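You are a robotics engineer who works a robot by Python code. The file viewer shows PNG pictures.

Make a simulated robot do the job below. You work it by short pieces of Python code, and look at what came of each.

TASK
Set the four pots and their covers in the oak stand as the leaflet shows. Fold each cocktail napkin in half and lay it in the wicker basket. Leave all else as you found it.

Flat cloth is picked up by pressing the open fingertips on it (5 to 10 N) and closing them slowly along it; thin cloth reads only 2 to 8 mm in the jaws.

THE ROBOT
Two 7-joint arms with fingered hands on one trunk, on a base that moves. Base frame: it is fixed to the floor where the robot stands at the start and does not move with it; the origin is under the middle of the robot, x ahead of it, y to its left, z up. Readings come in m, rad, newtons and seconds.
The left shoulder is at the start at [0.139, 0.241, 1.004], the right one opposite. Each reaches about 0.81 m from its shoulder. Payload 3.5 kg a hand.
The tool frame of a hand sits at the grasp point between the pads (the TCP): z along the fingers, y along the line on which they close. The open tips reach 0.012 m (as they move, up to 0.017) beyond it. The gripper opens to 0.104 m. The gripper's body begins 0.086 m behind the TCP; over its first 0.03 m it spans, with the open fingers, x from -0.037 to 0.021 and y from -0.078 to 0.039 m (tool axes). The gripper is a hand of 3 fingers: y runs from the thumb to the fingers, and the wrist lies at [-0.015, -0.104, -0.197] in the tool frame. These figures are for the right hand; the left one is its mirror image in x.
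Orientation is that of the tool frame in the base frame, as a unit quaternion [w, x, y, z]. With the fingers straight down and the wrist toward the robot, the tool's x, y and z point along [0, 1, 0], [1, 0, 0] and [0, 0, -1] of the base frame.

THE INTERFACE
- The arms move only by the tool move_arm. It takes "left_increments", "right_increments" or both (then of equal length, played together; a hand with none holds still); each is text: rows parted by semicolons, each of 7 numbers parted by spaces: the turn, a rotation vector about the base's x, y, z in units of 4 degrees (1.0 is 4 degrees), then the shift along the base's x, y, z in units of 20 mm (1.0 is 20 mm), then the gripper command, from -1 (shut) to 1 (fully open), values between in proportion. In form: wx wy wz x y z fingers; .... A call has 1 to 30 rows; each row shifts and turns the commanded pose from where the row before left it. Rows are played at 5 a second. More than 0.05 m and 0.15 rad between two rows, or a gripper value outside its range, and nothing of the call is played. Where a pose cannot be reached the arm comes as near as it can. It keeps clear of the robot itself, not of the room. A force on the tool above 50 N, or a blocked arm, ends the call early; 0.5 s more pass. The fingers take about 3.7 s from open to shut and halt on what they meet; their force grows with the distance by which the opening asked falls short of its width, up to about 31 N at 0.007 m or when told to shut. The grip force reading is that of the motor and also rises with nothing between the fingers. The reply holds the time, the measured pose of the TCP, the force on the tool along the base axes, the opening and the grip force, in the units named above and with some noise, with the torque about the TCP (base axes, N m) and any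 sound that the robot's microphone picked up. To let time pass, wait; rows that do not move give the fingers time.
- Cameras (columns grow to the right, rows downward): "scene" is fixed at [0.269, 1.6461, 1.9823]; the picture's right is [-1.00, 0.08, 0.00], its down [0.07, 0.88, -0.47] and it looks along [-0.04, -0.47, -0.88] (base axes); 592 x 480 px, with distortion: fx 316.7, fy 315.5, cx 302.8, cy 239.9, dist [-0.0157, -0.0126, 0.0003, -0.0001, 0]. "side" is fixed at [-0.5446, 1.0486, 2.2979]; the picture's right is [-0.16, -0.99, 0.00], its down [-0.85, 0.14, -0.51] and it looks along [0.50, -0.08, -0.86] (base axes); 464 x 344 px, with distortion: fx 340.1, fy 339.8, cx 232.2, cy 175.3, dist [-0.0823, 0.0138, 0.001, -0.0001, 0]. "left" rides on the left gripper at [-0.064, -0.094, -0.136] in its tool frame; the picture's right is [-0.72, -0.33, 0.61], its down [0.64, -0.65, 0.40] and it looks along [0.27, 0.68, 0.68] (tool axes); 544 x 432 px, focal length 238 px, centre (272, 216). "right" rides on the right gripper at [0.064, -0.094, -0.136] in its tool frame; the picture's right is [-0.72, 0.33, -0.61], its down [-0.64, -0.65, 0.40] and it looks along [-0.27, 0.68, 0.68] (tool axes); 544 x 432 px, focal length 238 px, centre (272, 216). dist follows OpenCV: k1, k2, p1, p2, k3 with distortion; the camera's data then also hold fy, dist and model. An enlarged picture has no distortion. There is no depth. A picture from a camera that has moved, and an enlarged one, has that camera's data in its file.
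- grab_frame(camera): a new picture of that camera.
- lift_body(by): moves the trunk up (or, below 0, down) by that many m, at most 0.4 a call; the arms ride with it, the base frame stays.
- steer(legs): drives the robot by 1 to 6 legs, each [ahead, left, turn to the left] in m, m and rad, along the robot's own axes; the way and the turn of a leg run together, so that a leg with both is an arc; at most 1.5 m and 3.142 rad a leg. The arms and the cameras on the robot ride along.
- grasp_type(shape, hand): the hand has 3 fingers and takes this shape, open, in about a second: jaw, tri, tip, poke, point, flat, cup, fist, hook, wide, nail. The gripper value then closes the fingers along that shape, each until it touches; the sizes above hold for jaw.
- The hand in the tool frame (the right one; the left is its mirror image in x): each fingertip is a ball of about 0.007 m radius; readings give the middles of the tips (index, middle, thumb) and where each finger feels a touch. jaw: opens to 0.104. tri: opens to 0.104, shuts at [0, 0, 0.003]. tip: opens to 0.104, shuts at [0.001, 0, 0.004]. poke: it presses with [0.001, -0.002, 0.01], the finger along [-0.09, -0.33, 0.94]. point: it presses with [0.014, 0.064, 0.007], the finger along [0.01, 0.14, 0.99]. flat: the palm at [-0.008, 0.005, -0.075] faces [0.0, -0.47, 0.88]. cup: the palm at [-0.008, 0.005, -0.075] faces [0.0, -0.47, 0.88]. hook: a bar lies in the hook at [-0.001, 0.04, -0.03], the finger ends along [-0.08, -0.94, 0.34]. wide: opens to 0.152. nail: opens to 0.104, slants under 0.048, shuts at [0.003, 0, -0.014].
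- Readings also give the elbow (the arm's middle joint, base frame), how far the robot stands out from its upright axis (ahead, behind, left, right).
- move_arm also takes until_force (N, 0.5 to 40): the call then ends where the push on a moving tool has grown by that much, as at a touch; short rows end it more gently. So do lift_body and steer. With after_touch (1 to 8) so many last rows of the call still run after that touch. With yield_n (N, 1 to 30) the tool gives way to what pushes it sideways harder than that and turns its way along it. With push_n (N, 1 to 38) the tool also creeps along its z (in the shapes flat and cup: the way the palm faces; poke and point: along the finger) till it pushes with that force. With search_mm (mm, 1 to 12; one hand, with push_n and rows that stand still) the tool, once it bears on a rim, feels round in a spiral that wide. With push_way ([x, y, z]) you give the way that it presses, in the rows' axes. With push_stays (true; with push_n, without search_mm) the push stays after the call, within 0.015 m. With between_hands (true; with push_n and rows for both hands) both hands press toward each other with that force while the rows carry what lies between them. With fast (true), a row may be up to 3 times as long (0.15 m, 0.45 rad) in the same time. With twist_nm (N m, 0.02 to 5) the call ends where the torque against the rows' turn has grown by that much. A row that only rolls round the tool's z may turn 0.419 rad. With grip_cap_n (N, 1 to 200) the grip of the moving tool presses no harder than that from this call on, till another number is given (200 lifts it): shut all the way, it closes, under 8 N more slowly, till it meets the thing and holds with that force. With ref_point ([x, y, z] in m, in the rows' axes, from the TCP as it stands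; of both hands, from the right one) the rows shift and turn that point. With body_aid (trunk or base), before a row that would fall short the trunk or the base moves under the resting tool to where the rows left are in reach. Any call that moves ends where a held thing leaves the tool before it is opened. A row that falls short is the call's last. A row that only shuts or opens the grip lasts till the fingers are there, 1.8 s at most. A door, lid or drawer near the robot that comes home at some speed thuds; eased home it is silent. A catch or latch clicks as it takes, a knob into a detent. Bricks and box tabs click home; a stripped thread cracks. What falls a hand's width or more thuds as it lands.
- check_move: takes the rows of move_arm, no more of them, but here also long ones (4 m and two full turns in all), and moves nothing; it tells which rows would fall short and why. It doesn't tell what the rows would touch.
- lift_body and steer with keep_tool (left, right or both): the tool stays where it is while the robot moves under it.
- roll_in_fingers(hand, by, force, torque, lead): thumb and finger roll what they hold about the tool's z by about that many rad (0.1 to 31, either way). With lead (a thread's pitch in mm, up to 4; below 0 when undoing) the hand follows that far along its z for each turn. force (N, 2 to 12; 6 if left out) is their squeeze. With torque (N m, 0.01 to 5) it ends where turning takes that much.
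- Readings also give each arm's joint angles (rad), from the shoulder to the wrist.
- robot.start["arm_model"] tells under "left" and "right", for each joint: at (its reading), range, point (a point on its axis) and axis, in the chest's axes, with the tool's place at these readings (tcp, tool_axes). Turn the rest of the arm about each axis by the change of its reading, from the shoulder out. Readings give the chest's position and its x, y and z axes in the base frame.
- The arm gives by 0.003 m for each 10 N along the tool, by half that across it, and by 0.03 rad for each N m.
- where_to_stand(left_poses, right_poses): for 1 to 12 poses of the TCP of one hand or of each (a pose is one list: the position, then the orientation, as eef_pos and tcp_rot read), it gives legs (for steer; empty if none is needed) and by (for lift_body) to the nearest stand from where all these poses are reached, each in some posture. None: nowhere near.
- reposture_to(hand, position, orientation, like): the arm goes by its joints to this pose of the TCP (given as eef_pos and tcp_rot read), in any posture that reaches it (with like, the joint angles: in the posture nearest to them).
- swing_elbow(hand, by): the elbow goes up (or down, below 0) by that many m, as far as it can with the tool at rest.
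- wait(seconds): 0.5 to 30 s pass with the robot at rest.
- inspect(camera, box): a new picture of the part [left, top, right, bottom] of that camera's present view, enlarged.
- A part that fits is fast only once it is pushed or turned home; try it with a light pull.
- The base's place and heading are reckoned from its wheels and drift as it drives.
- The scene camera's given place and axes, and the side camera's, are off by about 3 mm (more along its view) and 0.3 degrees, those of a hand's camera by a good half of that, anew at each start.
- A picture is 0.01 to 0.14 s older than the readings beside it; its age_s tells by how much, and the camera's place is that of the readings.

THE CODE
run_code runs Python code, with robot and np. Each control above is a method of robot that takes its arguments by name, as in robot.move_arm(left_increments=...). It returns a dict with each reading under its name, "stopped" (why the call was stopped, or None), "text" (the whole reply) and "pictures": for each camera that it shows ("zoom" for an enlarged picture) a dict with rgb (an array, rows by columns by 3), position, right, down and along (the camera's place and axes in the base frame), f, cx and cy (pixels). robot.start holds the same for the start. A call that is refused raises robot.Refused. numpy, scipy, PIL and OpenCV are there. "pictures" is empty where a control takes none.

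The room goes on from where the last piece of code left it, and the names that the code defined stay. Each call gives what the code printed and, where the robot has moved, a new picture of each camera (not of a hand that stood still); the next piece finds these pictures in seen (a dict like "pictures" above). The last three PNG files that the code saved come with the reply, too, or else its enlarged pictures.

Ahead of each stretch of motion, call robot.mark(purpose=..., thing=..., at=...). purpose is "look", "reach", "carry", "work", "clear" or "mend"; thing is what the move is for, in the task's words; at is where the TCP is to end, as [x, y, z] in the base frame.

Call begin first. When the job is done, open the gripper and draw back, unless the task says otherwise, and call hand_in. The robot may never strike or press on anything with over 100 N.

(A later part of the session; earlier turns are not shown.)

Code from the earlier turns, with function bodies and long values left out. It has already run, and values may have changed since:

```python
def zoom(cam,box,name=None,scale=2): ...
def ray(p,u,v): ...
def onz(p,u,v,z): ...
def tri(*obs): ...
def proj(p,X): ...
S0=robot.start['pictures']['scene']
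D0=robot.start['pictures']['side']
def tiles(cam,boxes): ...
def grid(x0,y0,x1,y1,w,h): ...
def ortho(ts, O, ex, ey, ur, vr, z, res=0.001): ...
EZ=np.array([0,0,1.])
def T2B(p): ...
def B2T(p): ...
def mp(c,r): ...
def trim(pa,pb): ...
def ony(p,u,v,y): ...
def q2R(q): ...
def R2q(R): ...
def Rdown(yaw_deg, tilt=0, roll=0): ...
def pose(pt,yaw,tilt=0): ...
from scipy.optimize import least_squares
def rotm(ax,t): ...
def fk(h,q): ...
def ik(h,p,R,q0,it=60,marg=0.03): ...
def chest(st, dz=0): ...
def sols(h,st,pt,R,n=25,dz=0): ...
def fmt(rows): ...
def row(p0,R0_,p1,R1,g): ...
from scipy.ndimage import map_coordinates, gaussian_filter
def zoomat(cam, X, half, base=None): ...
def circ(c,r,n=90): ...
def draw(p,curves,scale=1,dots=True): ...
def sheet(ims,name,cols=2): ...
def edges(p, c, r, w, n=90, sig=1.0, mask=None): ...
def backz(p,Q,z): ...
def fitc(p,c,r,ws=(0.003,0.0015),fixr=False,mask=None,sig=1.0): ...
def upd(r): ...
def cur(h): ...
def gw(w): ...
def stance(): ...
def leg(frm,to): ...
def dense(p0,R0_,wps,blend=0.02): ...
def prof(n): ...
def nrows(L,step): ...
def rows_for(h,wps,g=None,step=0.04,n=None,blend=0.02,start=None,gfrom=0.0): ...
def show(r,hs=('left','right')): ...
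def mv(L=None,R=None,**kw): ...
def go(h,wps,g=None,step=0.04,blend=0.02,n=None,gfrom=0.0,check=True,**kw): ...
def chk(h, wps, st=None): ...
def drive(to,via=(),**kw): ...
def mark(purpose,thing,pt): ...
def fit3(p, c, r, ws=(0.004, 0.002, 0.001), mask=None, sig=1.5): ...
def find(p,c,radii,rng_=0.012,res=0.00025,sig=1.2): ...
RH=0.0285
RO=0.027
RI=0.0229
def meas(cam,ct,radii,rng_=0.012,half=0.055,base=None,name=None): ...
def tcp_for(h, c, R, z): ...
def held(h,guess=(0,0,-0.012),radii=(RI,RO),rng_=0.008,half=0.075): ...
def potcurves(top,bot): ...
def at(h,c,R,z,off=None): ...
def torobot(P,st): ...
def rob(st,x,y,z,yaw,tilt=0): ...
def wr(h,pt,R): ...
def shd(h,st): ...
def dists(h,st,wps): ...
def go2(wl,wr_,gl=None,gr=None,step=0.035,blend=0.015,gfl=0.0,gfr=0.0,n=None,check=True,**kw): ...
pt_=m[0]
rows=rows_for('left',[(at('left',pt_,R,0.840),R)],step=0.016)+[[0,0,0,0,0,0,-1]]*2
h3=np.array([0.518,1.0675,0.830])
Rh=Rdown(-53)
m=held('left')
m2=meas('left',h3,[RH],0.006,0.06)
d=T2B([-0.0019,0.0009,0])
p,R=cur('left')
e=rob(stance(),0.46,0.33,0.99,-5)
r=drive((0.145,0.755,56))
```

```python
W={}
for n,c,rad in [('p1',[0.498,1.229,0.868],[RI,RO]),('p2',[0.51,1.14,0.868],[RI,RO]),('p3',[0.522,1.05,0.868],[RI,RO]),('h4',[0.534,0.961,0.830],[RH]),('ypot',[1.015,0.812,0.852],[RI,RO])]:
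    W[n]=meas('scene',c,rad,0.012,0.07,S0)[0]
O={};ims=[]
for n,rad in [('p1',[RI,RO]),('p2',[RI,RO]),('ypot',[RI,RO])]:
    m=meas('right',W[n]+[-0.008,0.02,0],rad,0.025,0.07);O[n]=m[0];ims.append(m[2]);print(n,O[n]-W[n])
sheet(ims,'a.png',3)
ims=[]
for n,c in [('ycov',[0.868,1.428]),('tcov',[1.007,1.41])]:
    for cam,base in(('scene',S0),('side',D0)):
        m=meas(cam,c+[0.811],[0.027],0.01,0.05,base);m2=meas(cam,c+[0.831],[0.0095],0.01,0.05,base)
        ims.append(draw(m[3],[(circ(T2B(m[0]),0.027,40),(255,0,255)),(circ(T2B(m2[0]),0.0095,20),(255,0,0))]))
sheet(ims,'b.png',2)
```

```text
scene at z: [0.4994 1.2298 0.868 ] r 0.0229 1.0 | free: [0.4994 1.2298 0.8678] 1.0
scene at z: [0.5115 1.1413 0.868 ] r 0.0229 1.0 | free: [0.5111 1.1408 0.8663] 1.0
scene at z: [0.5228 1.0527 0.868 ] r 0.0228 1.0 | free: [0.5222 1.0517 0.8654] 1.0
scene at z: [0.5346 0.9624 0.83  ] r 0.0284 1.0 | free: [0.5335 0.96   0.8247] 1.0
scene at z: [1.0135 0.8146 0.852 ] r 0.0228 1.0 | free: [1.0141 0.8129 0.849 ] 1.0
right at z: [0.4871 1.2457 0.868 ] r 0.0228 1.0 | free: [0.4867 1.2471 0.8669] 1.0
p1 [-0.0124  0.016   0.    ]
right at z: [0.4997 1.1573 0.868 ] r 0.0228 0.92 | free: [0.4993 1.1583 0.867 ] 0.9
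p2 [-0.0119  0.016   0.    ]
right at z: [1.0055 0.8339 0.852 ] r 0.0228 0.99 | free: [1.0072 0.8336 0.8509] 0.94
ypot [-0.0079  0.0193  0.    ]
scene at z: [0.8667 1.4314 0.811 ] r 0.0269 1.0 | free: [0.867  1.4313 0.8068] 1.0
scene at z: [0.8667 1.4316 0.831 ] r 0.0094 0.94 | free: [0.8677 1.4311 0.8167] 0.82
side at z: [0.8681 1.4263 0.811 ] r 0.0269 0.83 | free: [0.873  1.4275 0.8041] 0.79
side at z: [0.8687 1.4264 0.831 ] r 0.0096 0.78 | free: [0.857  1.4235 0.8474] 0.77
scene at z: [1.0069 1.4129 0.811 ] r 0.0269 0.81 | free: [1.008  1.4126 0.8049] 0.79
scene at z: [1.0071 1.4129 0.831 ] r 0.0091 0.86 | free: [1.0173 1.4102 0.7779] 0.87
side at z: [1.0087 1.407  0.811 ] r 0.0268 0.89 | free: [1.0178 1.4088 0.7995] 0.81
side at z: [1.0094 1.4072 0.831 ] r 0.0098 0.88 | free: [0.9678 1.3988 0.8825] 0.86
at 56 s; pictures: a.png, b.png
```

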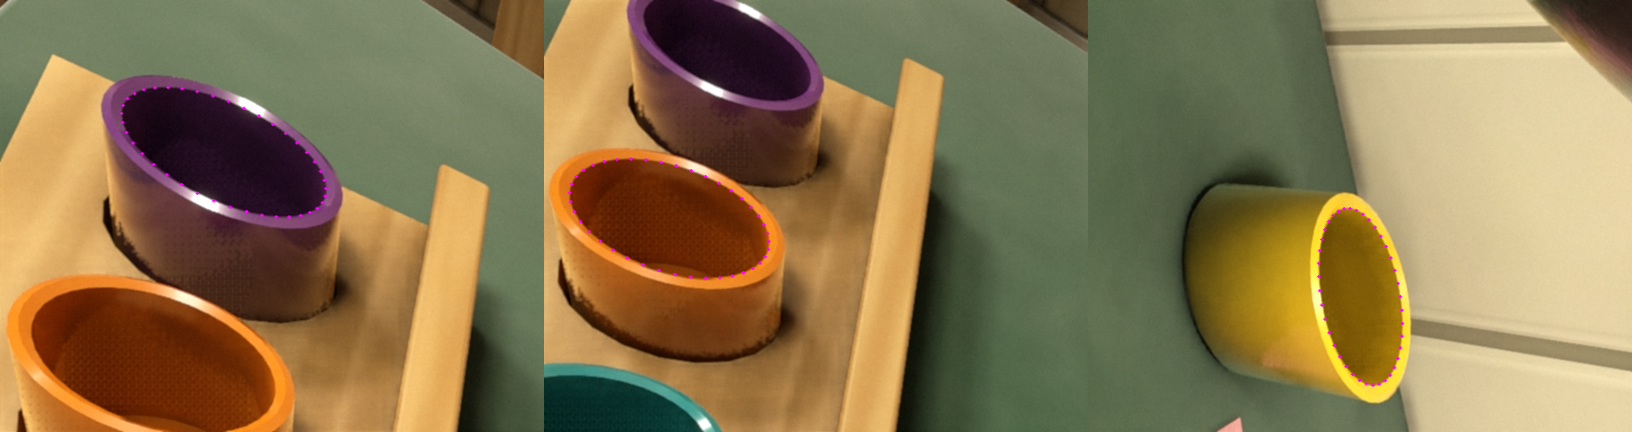

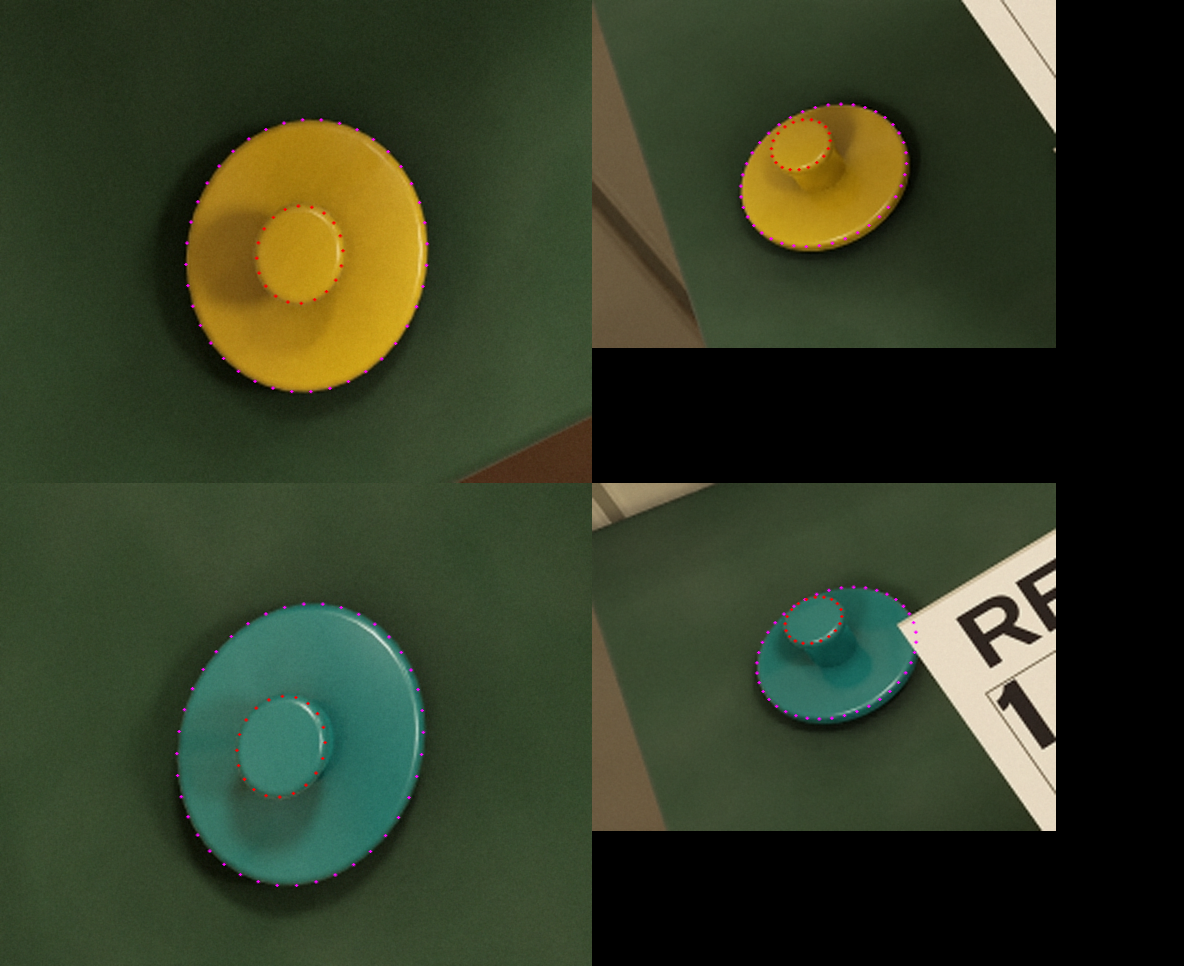

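```python
py=np.array([1.0063,0.8338,0.852]);Rg=Rdown(35)
mark('reach','yellow pot',[py[0],py[1],0.84])
r=go('right',[(T2B([0.77,0.81,0.97]),Rdown(45)),(at('right',py,Rg,0.93),Rg),(at('right',py,Rg,0.888),Rg)],g=gw(0.078),step=0.035,blend=0.015)
m=meas('right',py,[RI,RO],0.015,0.06)
W['pcov']=meas('scene',[1.022,0.98,0.811],[0.027],0.012,0.06,S0)[0]
m2=meas('right',W['pcov']+[-0.008,0.019,0],[0.027],0.012,0.045)
sheet([m[2],m2[2]],'a.png',2)
```

```text
t=59.8 stopped: None
  right T [1.0073 0.8367 0.8874] yaw 35.1 z [ 0.001  0.002 -1.   ] F [-0.2, 0.1, -0.4] w 0.0768 g 0.0 elb [0.7  0.62 1.02] q [ 2.17  1.5  -1.56  1.19  1.44 -1.18  0.08]
  > right joints allow a turn about the tool's z of: [1.92, -0.698]
right at z: [1.0037 0.8331 0.852 ] r 0.0229 0.89 | free: [1.0037 0.8331 0.852 ] 0.88
scene at z: [1.0233 0.9771 0.811 ] r 0.0267 0.88 | free: [1.026  0.9714 0.7975] 0.87
right at z: [1.0124 0.9964 0.811 ] r 0.027 0.78 | free: [1.0124 0.9966 0.8108] 0.79
at 60 s; pictures: scene, right, side, a.png
```

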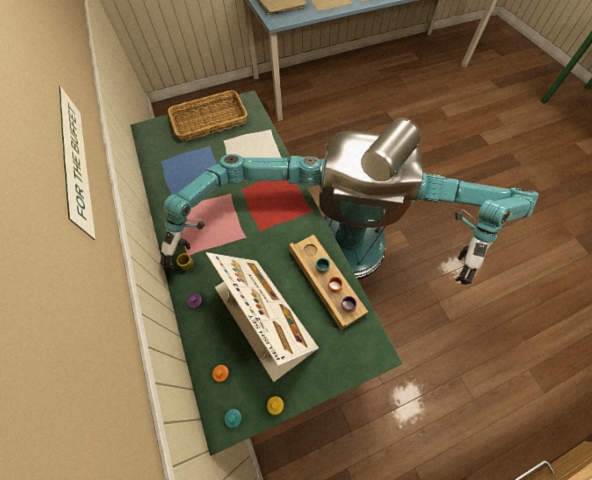

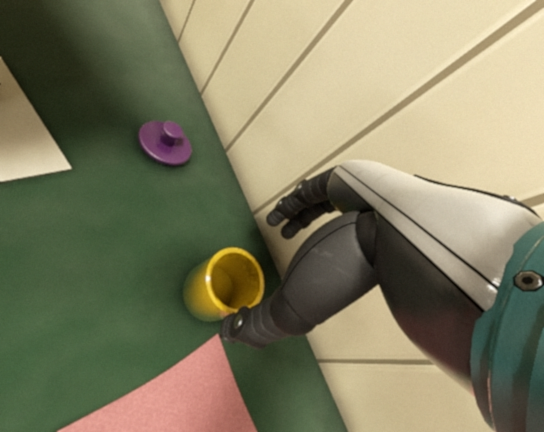

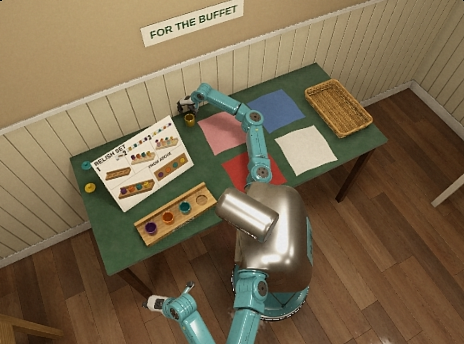

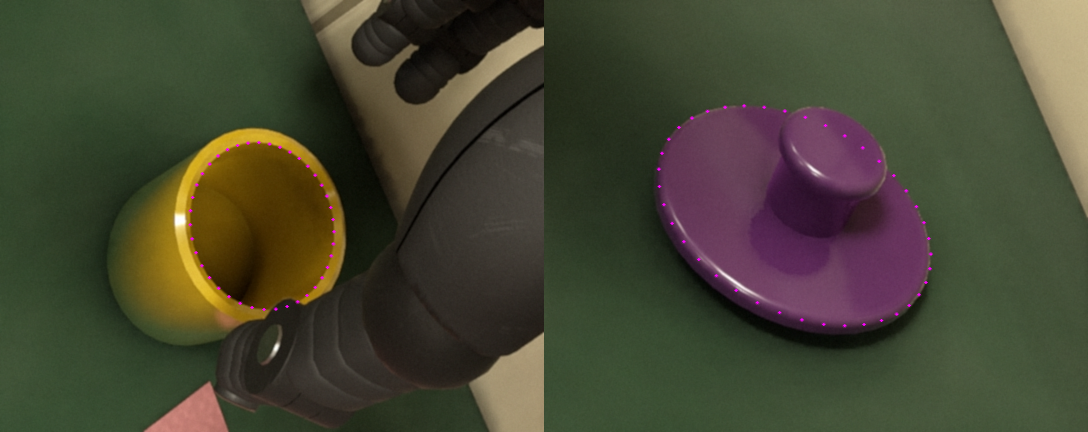

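```python
pcov_view=m2[3];pcov=m2[0]
py=m[0];p,R=cur('right')
rows=rows_for('right',[(at('right',py,R,0.840),R)],step=0.016)+[[0,0,0,0,0,0,-1]]*2
r=mv(R=rows,grip_cap_n=14)
assert 0.04<r['right_gripper_width']<0.056
h4=np.array([0.5228,0.9775,0.830]);p,R=cur('right');Rh=Rdown(127)
mark('carry','yellow pot',[h4[0],h4[1],0.856])
r=go('right',[(p+T2B([-0.01,-0.005,0.07]),R),(T2B([0.76,0.81,0.93]),Rdown(80)),(T2B([0.61,0.90,0.93]),Rdown(115)),(at('right',h4,Rh,0.93),Rh),(at('right',h4,Rh,0.897),Rh)],step=0.035,blend=0.015)
m=held('right');m2=meas('right',h4,[RH],0.006,0.06);sheet([m[2],m2[2]],'a.png',2)
print('offset',m2[0]-m[0],m2[1]-m[1])
```

```text
t=63.1 stopped: None
  right T [1.0042 0.8359 0.8409] yaw 35.1 z [ 0.001  0.002 -1.   ] F [-0.1, -0.2, -0.5] w 0.0452 g 14.0 elb [0.7  0.61 1.01] q [ 2.06  1.54 -1.6   1.25  1.47 -1.04  0.11]
  > right_touch: [[0.0035, 0.0239, 0.0037], [-0.0112, 0.0243, 0.003], [-0.0003, -0.0289, 0.0028]]
  > right joints allow a turn about the tool's z of: [1.92, -0.698]
t=67.7 stopped: None
  right T [0.5191 0.9782 0.897 ] yaw 127.0 z [ 0.  0. -1.] F [0.1, 0.3, -1.2] w 0.0445 g 13.9 elb [0.72 0.66 1.04] q [ 2.24  1.34 -1.52  2.44  1.96 -1.1  -0.09]
  > right_touch: [[0.0041, 0.0246, 0.0042], [-0.011, 0.0239, 0.0039], [-0.0009, -0.028, 0.003]]
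  > right joints allow a turn about the tool's z of: [0.175, -3.491]
right at z: [0.5218 0.977  0.909 ] r 0.0226 0.74 | free: [0.5217 0.9787 0.9072] 0.72
  in tool [-0.0014 -0.0025 -0.012 ] [-0.0024 -0.0012 -0.0102]
right at z: [0.5251 0.9814 0.83  ] r 0.0286 0.67 | free: [0.5251 0.9819 0.8284] 0.6
offset [ 0.0033  0.0044 -0.079 ] [ 0.0033  0.0032 -0.0788]
at 68 s; pictures: scene, right, side, a.png
```

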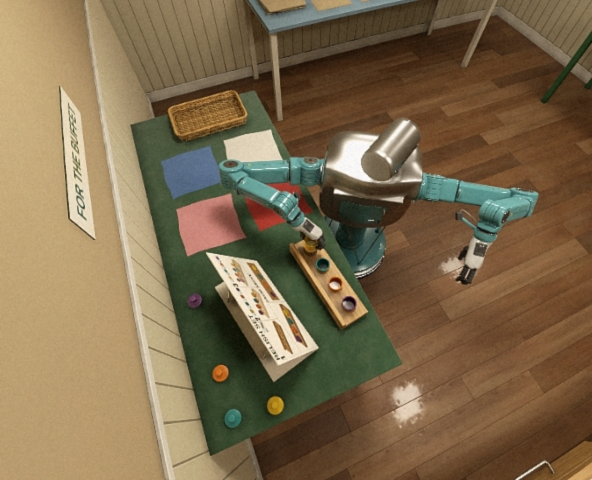

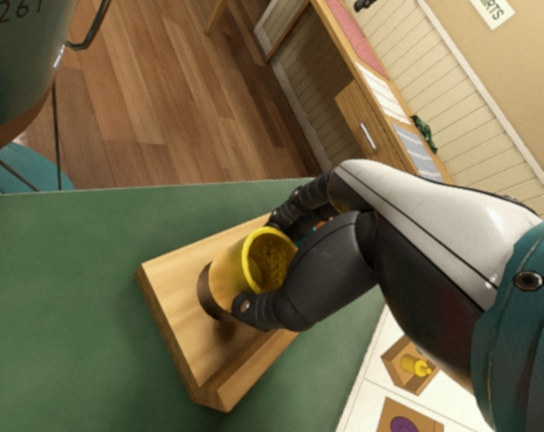

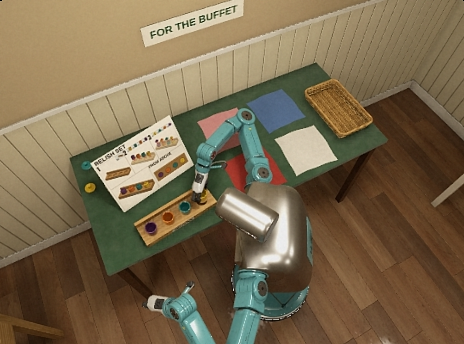

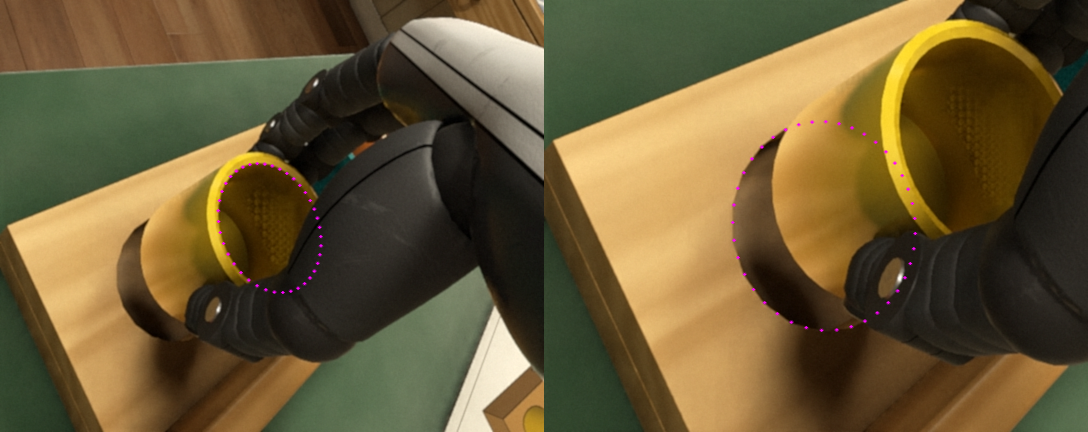

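```python
p,R=cur('right');d=T2B([0.0033,0.0036,0])
r=go('right',[(p+d+[0,0,-0.012],R),(p+d+[0,0,-0.047],R)],step=0.006,blend=0.003,until_force=4)
c=pcov.copy()
cv=[(circ(T2B([c[0],c[1],z_]),r_,60),col) for z_,r_,col in [(0.812,0.008,(0,255,0)),(0.830,0.0095,(255,255,0)),(0.808,0.027,(0,255,255))]]
sheet([draw(pcov_view,cv,2)],'a.png',1)
```

```text
t=70.4 stopped: stopped in row 10 (right hand): the force on the tool changed by as much as was asked; the commanded pose now lies on the row's line, as far along as the tool got
  right T [0.5231 0.9821 0.8566] yaw 127.0 z [ 0.002  0.    -1.   ] F [0.3, -0.1, -0.9] w 0.0445 g 14.1 elb [0.72 0.66 1.02] q [ 2.13  1.36 -1.58  2.46  1.83 -1.02 -0.12]
  > right_touch: [[0.0056, 0.0239, 0.0046], [-0.0101, 0.024, 0.0033], [-0.0004, -0.0279, 0.0024]]
  > right joints allow a turn about the tool's z of: [0.0, -3.491]
  > stopped in row 10 (right hand): the force on the tool changed by as much as was asked; the commanded pose now lies on the row's line, as far along as the tool got
at 70 s; pictures: scene, right, side, a.png
```

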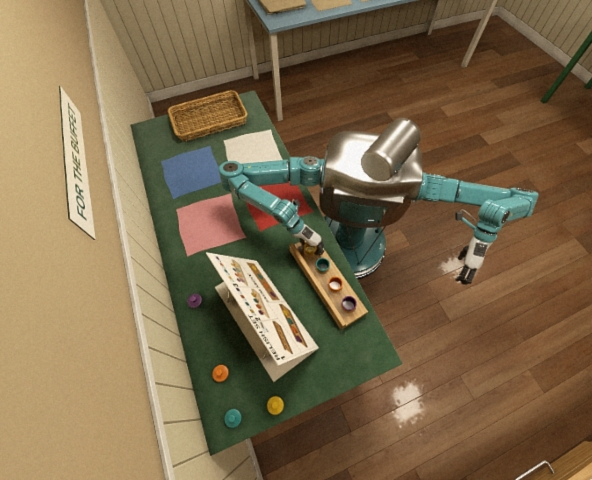

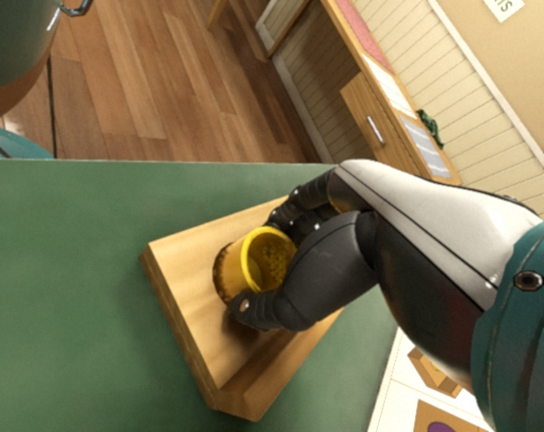

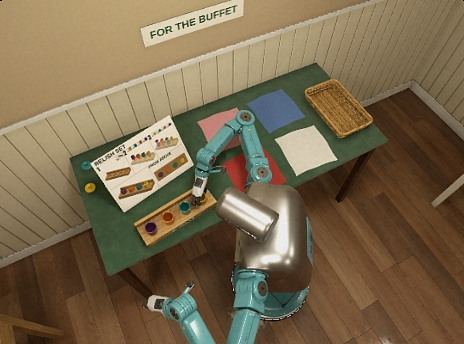

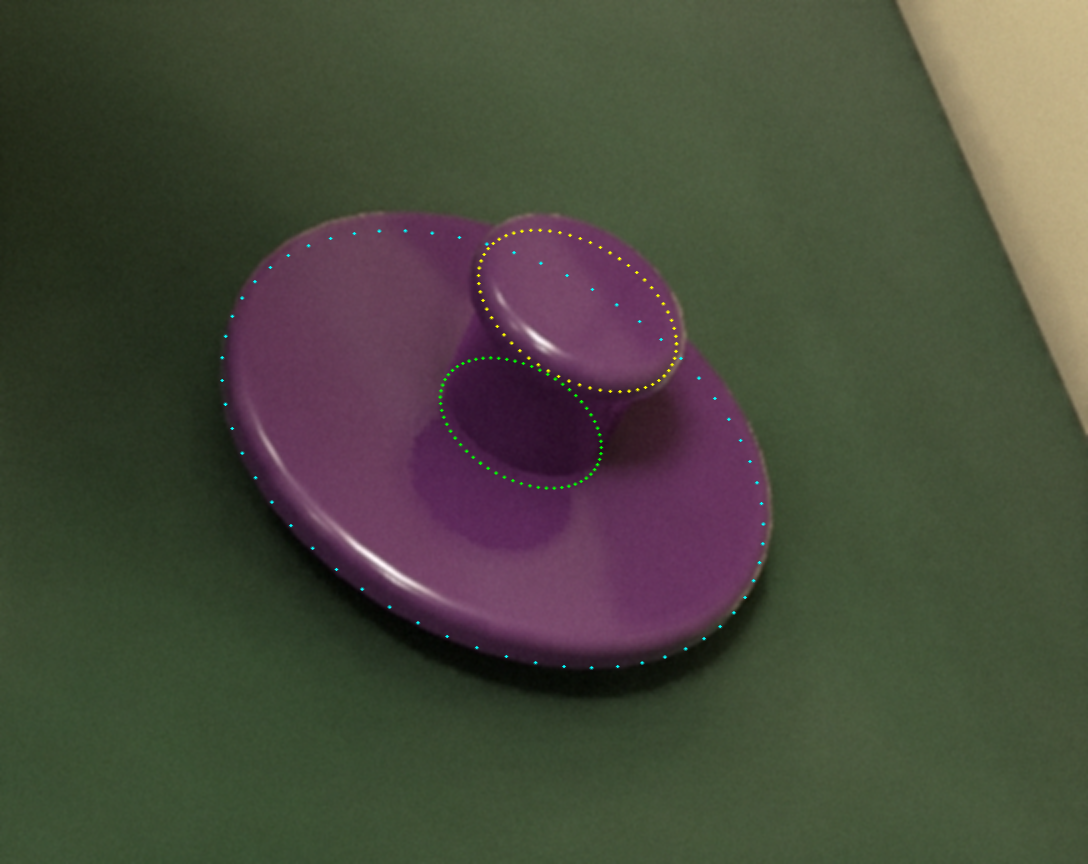

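```python
p,R=cur('right')
mark('clear','yellow pot',B2T(p)+[0,0,0.06])
r=mv(R=[[0,0,0,0,0,0,gw(0.068)]])
OFFC={'right':np.array([-0.002,-0.001,0]),'left':np.array([0.003,0.001,0])}
Rg=Rdown(56)
mark('reach','purple cover',[pcov[0],pcov[1],0.827])
r=go('right',[(p+[0,0,0.065],R),(T2B([0.61,0.90,0.925]),Rdown(115)),(T2B([0.76,0.81,0.915]),Rdown(80)),(T2B([1.005,0.865,0.87]),Rg),(at('right',pcov,Rg,0.853,OFFC['right']),Rg)],g=gw(0.042),gfrom=0.15,step=0.032,blend=0.015)
m=meas('right',pcov,[0.027],0.012,0.05)
sheet([m[2],zoom('scene',[150,225,240,320])['rgb']],'a.png',2)
```

```text
t=71.6 stopped: None
  right T [0.5231 0.9822 0.8568] yaw 127.0 z [ 0.002  0.    -1.   ] F [0.4, 0.1, -0.4] w 0.0694 g 0.1 elb [0.72 0.66 1.02] q [ 2.13  1.35 -1.58  2.46  1.83 -1.02 -0.12]
  > right joints allow a turn about the tool's z of: [0.0, -3.491]
t=77.2 stopped: None
  right T [1.0113 0.9978 0.8527] yaw 56.0 z [-0.004 -0.004 -1.   ] F [0.1, -0.1, -0.3] w 0.0415 g 0.1 elb [0.73 0.76 1.02] q [ 2.01  1.   -1.56  0.64  1.75 -1.08 -0.39]
  > right joints allow a turn about the tool's z of: [1.571, -0.175]
right at z: [1.0132 0.9958 0.811 ] r 0.0268 0.74 | free: [1.0139 0.9961 0.8099] 0.68
at 77 s; pictures: scene, right, side, a.png
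```

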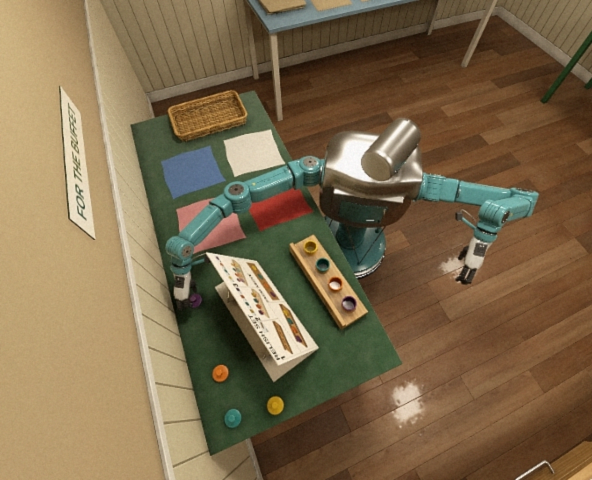

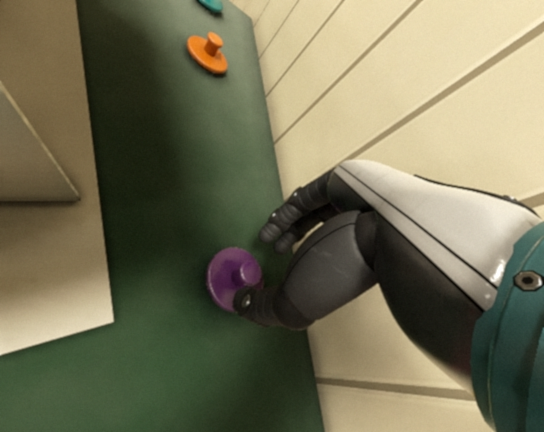

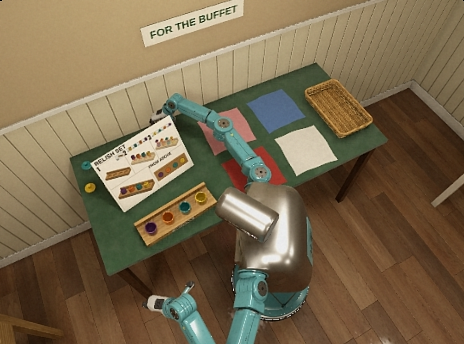

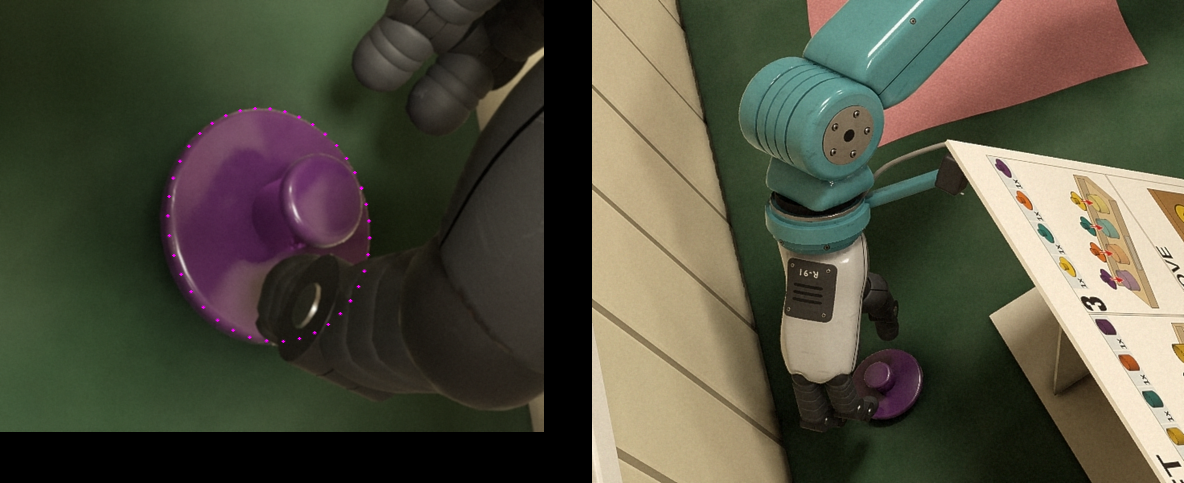

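```python
pc=np.array([1.0129,0.9956]);p,R=cur('right')
rows=rows_for('right',[(at('right',pc,R,0.827,OFFC['right']),R)],step=0.012)+[[0,0,0,0,0,0,-1]]*2
r=mv(R=rows,grip_cap_n=10);print(r['right_fingertips'])
m=meas('right',[pc[0],pc[1],0.811],[0.027],0.008,0.05);p,R=cur('right');print(R.T@(T2B(m[0])-p))
sheet([m[2]],'a.png',1)
```

```text
t=80.4 stopped: None
  right T [1.012  0.9977 0.8267] yaw 56.0 z [-0.004 -0.003 -1.   ] F [0.1, -0.2, -0.5] w 0.0048 g 8.3 elb [0.73 0.76 1.01] q [ 1.95  1.02 -1.54  0.66  1.77 -1.02 -0.39]
  > right_touch: [[0.0015, 0.0041, 0.0035], [-0.0073, 0.0056, 0.0042], [-0.0024, -0.01, 0.0017]]
  > right joints allow a turn about the tool's z of: [1.571, -0.175]
[[0.0061, 0.0057, 0.0056], [-0.0113, 0.0099, 0.0036], [-0.001, -0.0155, 0.0028]]
right at z: [1.0141 0.9929 0.811 ] r 0.0271 0.64 | free: [1.0138 0.9928 0.8113] 0.58
[-0.0044 -0.0028  0.0157]
at 80 s; pictures: scene, right, side, a.png
```

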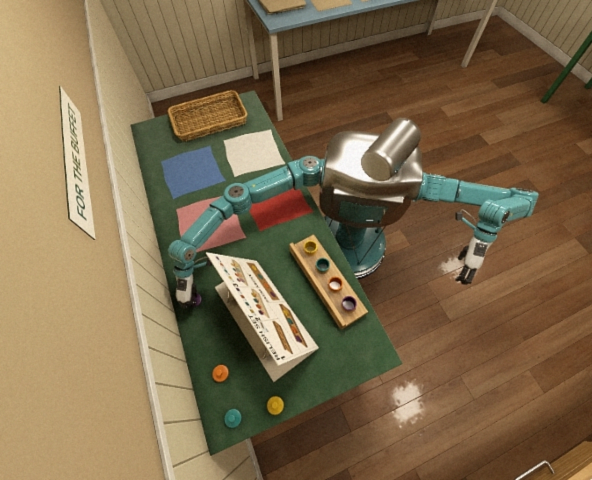

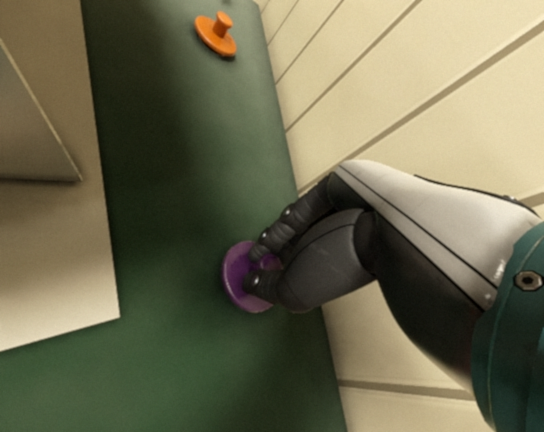

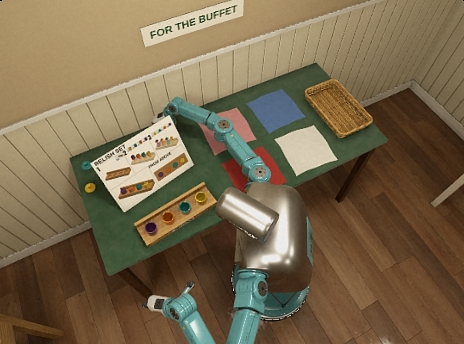

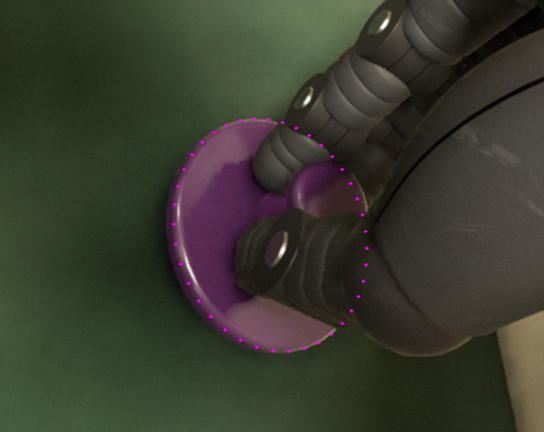

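```python
p,R=cur('right');p1=np.array([0.488,1.2465,0.868]);Rh=Rdown(85);off=np.array([-0.0044,-0.0028,0])
mark('carry','purple cover',[p1[0],p1[1],0.887])
r=go('right',[(p+[0,0,0.027],R),(T2B([1.005,0.865,0.87]),Rdown(56)),(T2B([0.76,0.81,0.92]),Rdown(80)),(T2B([0.62,0.92,0.94]),Rdown(105)),(at('right',p1,Rh,0.94,off),Rh),(at('right',p1,Rh,0.922,off),Rh)],step=0.04,blend=0.012)
print(r['right_fingertips'])
m=held('right',(-0.0044,-0.0028,0.0157),[0.027],0.006,0.05);m2=meas('right',p1,[RI,RO],0.008,0.055);sheet([m[2],m2[2]],'a.png',2)
print('offset',m2[0]-m[0],m2[1]-m[1])
```

```text
t=86.4 stopped: None
  right T [0.4838 1.2499 0.9224] yaw 85.0 z [ 0.005  0.003 -1.   ] F [-0.3, -0.2, -1.1] w 0.0031 g 9.8 elb [0.65 0.92 1.09] q [ 2.22  0.4  -1.58  1.69  1.38 -1.21  0.88]
  > right_touch: [[0.0019, 0.005, 0.0032], [-0.0094, 0.0051, 0.0039], [-0.0009, -0.0085, 0.0024]]
  > right joints allow a turn about the tool's z of: [2.094, -1.745]
[[0.0062, 0.0074, 0.0048], [-0.0113, 0.0099, 0.0036], [-0.0004, -0.0133, 0.003]]
right at z: [0.4882 1.2473 0.9067] r 0.0271 0.44 | free: [0.4878 1.2469 0.9075] 0.38
  in tool [-0.0045 -0.0022  0.0157] [-0.0042 -0.0027  0.0149]
right at z: [0.4886 1.2468 0.868 ] r 0.0229 0.63 | free: [0.4885 1.2467 0.8683] 0.63
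offset [ 0.0004 -0.0005 -0.0387] [ 0.0006 -0.0002 -0.0392]
at 86 s; pictures: scene, right, side, a.png
```

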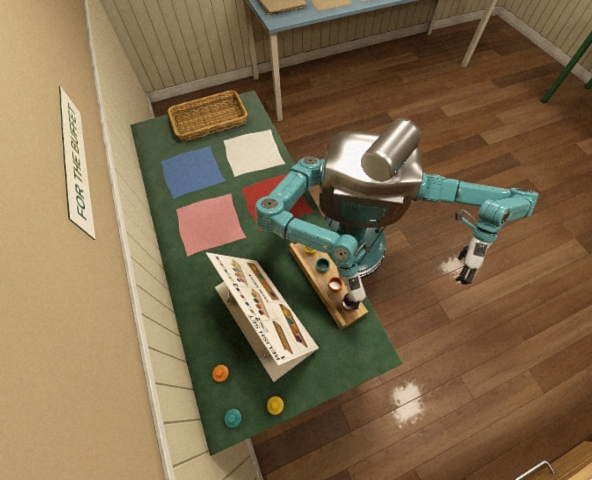

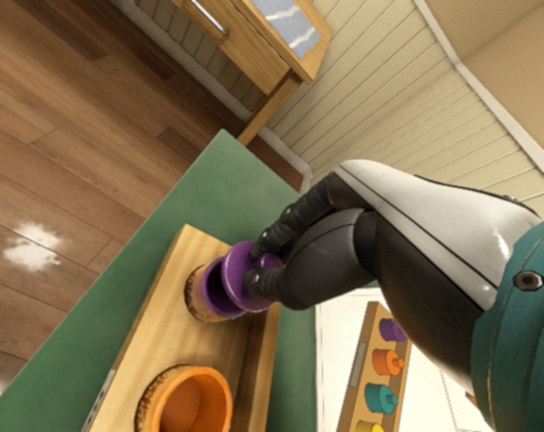

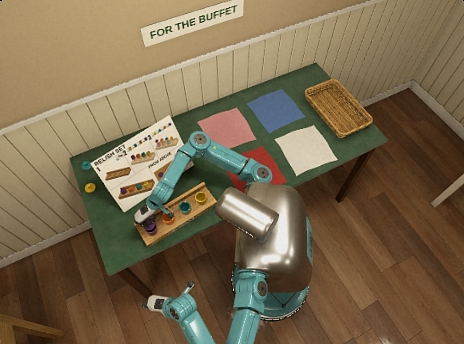

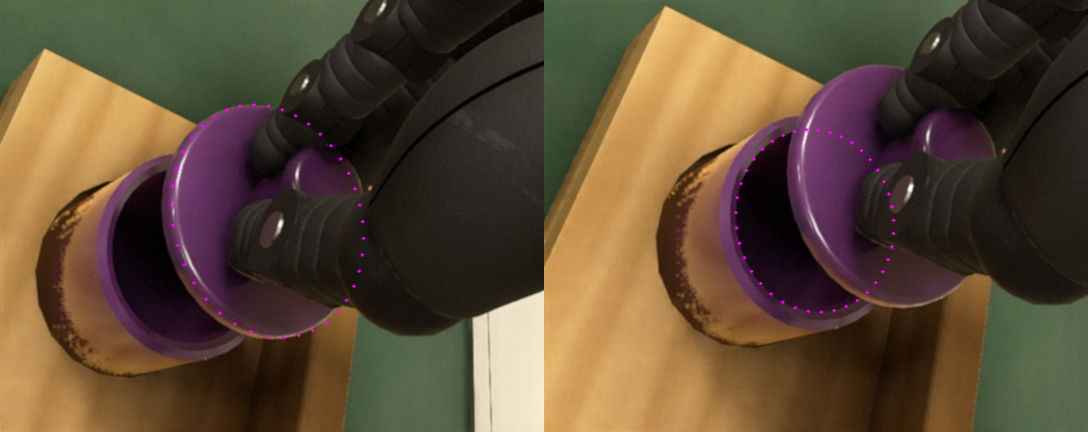

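```python
c=T2B([0.499,1.229,0.895])
zs=zoomat('scene',c,0.055);zd=zoomat('side',c,0.055)
Lp=robot.grab_frame(camera='left')['pictures']['left']
print(proj(Lp,T2B([0.488,1.2465,0.9])))
zl=robot.inspect(camera='left',box=[440,0,544,82])['pictures']['zoom']
p,R=cur('right')
zr=zoomat('right',p+R@np.array([-0.0044,-0.0028,0.0157]),0.036,robot.grab_frame(camera='right')['pictures']['right'])
sheet([zs['rgb'],zd['rgb'],zl['rgb'],zr['rgb']],'a.png',2)
```

```text
[[494.6962 -17.3556]]
at 86 s; pictures: a.png
```

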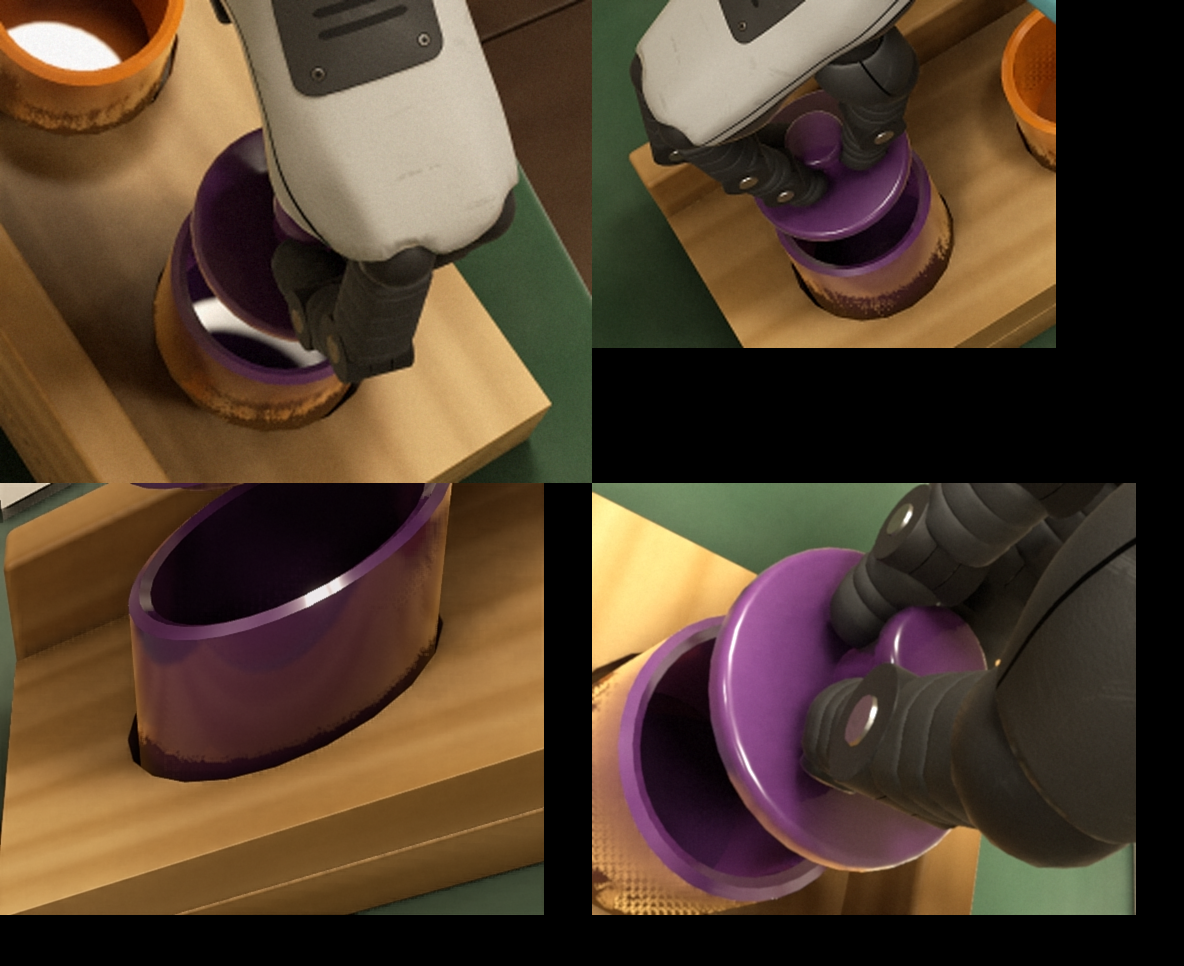

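```python
COV=dict(Rd=0.0248,ad=0.0024,Rk=0.0078,ak=0.002,hk=0.0193)
def ring(c,n,R,N=180):
    n=n/np.linalg.norm(n);e1=np.cross(n,[0,1,0]);e1/=np.linalg.norm(e1);e2=np.cross(n,e1);t=np.linspace(0,2*np.pi,N,endpoint=False)
    return c+R*(np.cos(t)[:,None]*e1+np.sin(t)[:,None]*e2)
def sil(p,c,n,R,a,N=120):
    C=ring(c,n,R,N);T=np.roll(C,-1,0)-np.roll(C,1,0);V=C-p['position'];M=np.cross(T,V);M/=np.linalg.norm(M,axis=1)[:,None]
    M*=np.sign(np.sum(M*(C-c),1))[:,None];return C+a*M,M
def siledges(p,c,n,R,a,w,keep=None):
    img=np.stack([gaussian_filter(p['rgb'][...,k].astype(float),1.2) for k in range(3)],-1);img=np.log(img+15)
    S,M=sil(p,c,n,R,a);out=[];H,W_=img.shape[:2]
    for s,m_ in zip(S,M):
        q=proj(p,s+np.linspace(-w,w,31)[:,None]*m_)
        if q.min()<2 or q[:,0].max()>W_-3 or q[:,1].max()>H-3: continue
        v=np.stack([map_coordinates(img[...,k],[q[:,1],q[:,0]],order=1) for k in range(3)],1)
        g=np.linalg.norm(np.gradient(v,axis=0),axis=1);i=int(np.argmax(g[1:-1]))+1
        if keep is None or keep(q[i]): out.append(q[i])
    return np.array(out)
def raydist(p,Q,C):
    Q=np.array(Q,float);D=np.array(p['along'])+((Q[:,0]-p['cx'])/p['f'])[:,None]*p['right']+((Q[:,1]-p['cy'])/p['f'])[:,None]*p['down'];D/=np.linalg.norm(D,axis=1)[:,None]
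    V=C-p['position'];return np.sqrt(np.maximum((V**2).sum(1)[None]-(D@V.T)**2,0)).min(1)
def covres(p,Qd,Qk,c,n,P=COV):
    n=n/np.linalg.norm(n);r_=[raydist(p,Qd,ring(c,n,P['Rd'],720))-P['ad']]
    if len(Qk): r_.append(raydist(p,Qk,ring(c+n*P['hk'],n,P['Rk'],360))-P['ak'])
    return np.concatenate(r_)
def covdraw(p,c,n,scale=1):
    n=n/np.linalg.norm(n);return draw(p,[(sil(p,c,n,COV['Rd'],COV['ad'],60)[0],(0,255,255)),(sil(p,c+n*COV['hk'],n,COV['Rk'],COV['ak'],30)[0],(255,255,0))],scale)
pv=pcov_view;c=T2B([pcov[0],pcov[1],0.8105])
Qd=siledges(pv,c,EZ,COV['Rd'],COV['ad'],0.0012);Qk=siledges(pv,c+EZ*COV['hk'],EZ,COV['Rk'],COV['ak'],0.001)
def f(x):
    P=dict(Rd=0.0272-x[3],ad=x[3],Rk=x[4],ak=0.002,hk=x[5]);return covres(pv,Qd,Qk,x[:3],EZ,P)
s=least_squares(f,np.r_[c,0.0024,0.0078,0.0193],loss='cauchy',f_scale=0.0001,x_scale=0.001,diff_step=None);print(B2T(s.x[:3]),s.x[3:],np.mean(np.abs(s.fun)<0.0002))
COV.update(Rd=0.0272-s.x[3],ad=s.x[3],Rk=s.x[4],hk=s.x[5])
im1=covdraw(pv,s.x[:3],EZ,1.5)
p,R=cur('right');c0=p+R@np.array([-0.0044,-0.0028,0.0162])
sheet([im1,covdraw(zr,c0,EZ,1.5)],'a.png',2)
```

```text
[1.0114 0.9952 0.8109] [0.0034 0.0132 0.0218] 0.6083333333333333
at 86 s; pictures: a.png
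```

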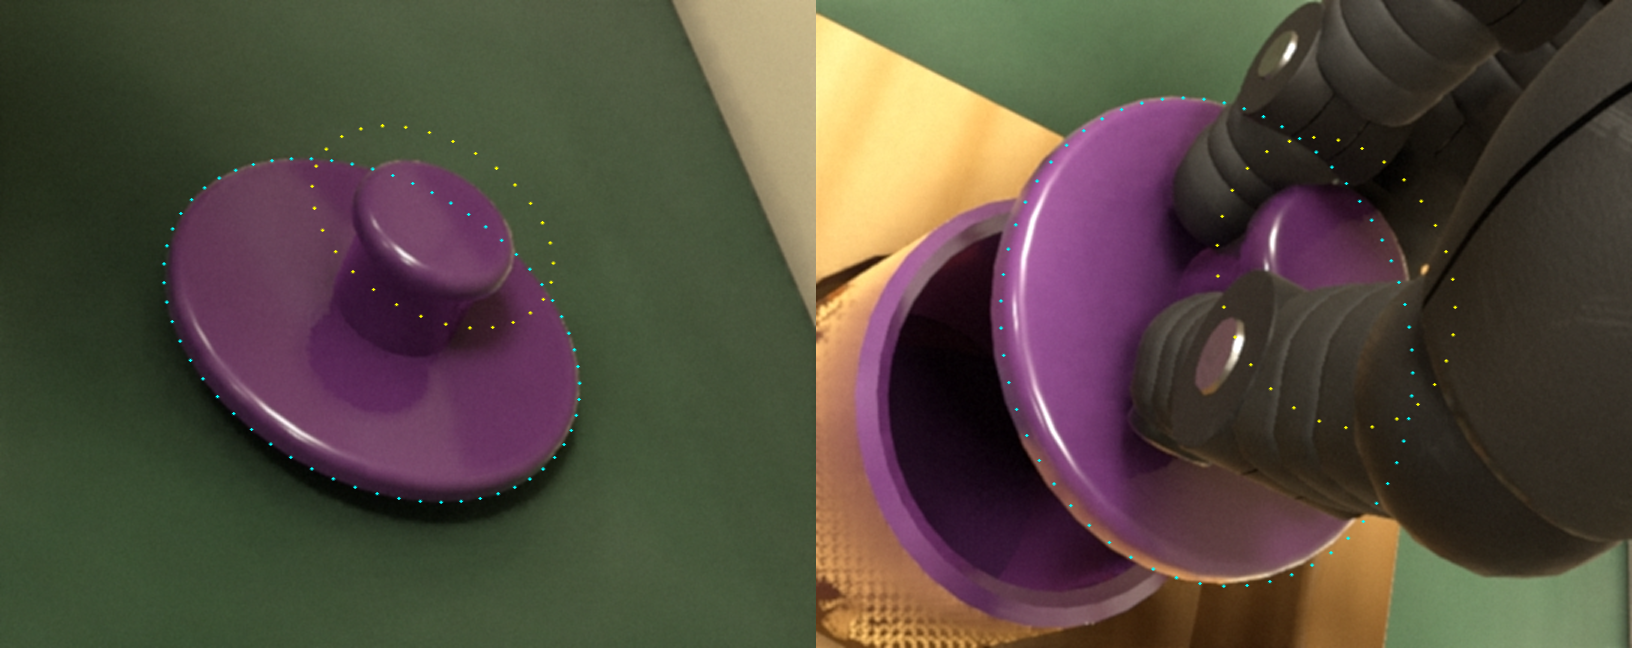

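```python
def px(pts,scale=1.5,ox=0): return (np.array(pts,float)-[ox,0]+0.5)/scale-0.5
Qk=px([(354,205),(360,182),(385,163),(412,160),(450,170),(485,198),(508,232),(514,255),(505,285),(480,298),(450,296),(410,280),(375,250)])
c=T2B([pcov[0],pcov[1],0.8105])
def f(x):
    x=x*1e-3;P=dict(Rd=0.0272-x[3],ad=x[3],Rk=x[4],ak=0.002,hk=x[5]);return 1e3*covres(pv,Qd,Qk,c+x[:3],EZ,P)
s=least_squares(f,[0,0,0,2.4,7.8,19.3],loss='soft_l1',f_scale=0.1,bounds=([-3,-3,-3,1,7,17],[3,3,3,4,9,22]),diff_step=1e-3,jac='3-point');print(B2T(c+s.x[:3]*1e-3),s.x,np.mean(np.abs(s.fun)<0.2))
COV.update(Rd=0.0272-s.x[3]*1e-3,ad=s.x[3]*1e-3,Rk=s.x[4]*1e-3,hk=s.x[5]*1e-3)
im1=covdraw(pv,c+s.x[:3]*1e-3,EZ,1.5)
def covfit(p,Qd,Qk,c0,n0=EZ):
    def un(x): return c0+(x[:3]-10)*1e-3,rotm(np.array([1.,0,0]),(x[3]-10)*0.02)@rotm(np.array([0,1.,0]),(x[4]-10)*0.02)@n0
    s=least_squares(lambda x:1e3*covres(p,Qd,Qk,*un(x)),np.full(5,10.),loss='soft_l1',f_scale=0.1,diff_step=1e-3,jac='3-point',bounds=(np.array([2,2,2,-15,-15.]),np.array([18,18,18,35,35.])))
    c,n=un(s.x);print('centre',B2T(c),'normal',B2T(n),'tilt %.1f'%np.degrees(np.arccos(n[2])),'ok',round(float(np.mean(np.abs(s.fun)<0.25)),2));return c,n
Qd2=px([(1180,97),(1130,104),(1080,126),(1040,165),(1010,215),(994,280),(993,330),(1005,400),(1030,465),(1070,520),(1120,558),(1170,578),(1220,583),(1280,572),(1330,545)],ox=816)
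Qk2=px([(1243,250),(1252,218),(1275,195),(1305,185),(1345,188),(1380,212),(1400,245),(1408,275)],ox=816)
cc,nn=covfit(zr,Qd2,Qk2,c0)
Qd3=siledges(zr,cc,nn,COV['Rd'],COV['ad'],0.0006,keep=lambda q:q[0]<260 or (q[1]>365 and q[0]<340))
cc,nn=covfit(zr,Qd3,np.repeat(Qk2,3,0),cc,nn)
print('in tool',R.T@(cc-p),R.T@nn)
sheet([im1,covdraw(zr,cc,nn,1.5)],'a.png',2)
dd=T2B([0.4994,1.2271,0.868])-T2B([0.4886,1.2468,0.870])
sheet([covdraw(zd,cc+dd,nn,1.5),covdraw(zs,cc+T2B(W['p1'])-T2B([0.4886,1.2468,0.868]),nn,1.5)],'b.png',2)
```

```text
[1.0119 0.9958 0.8101] [-0.2564 -0.731  -0.3872  4.      8.1037 21.401 ] 0.7368421052631579
centre [0.4875 1.2467 0.9061] normal [-0.027  -0.0193  0.9995] tilt 1.9 ok 0.74
centre [0.4873 1.2467 0.9061] normal [-0.0259 -0.016   0.9995] tilt 1.7 ok 0.95
in tool [-0.0037 -0.0029  0.0163] [ 0.0199 -0.0147 -0.9997]
at 86 s; pictures: a.png, b.png
```

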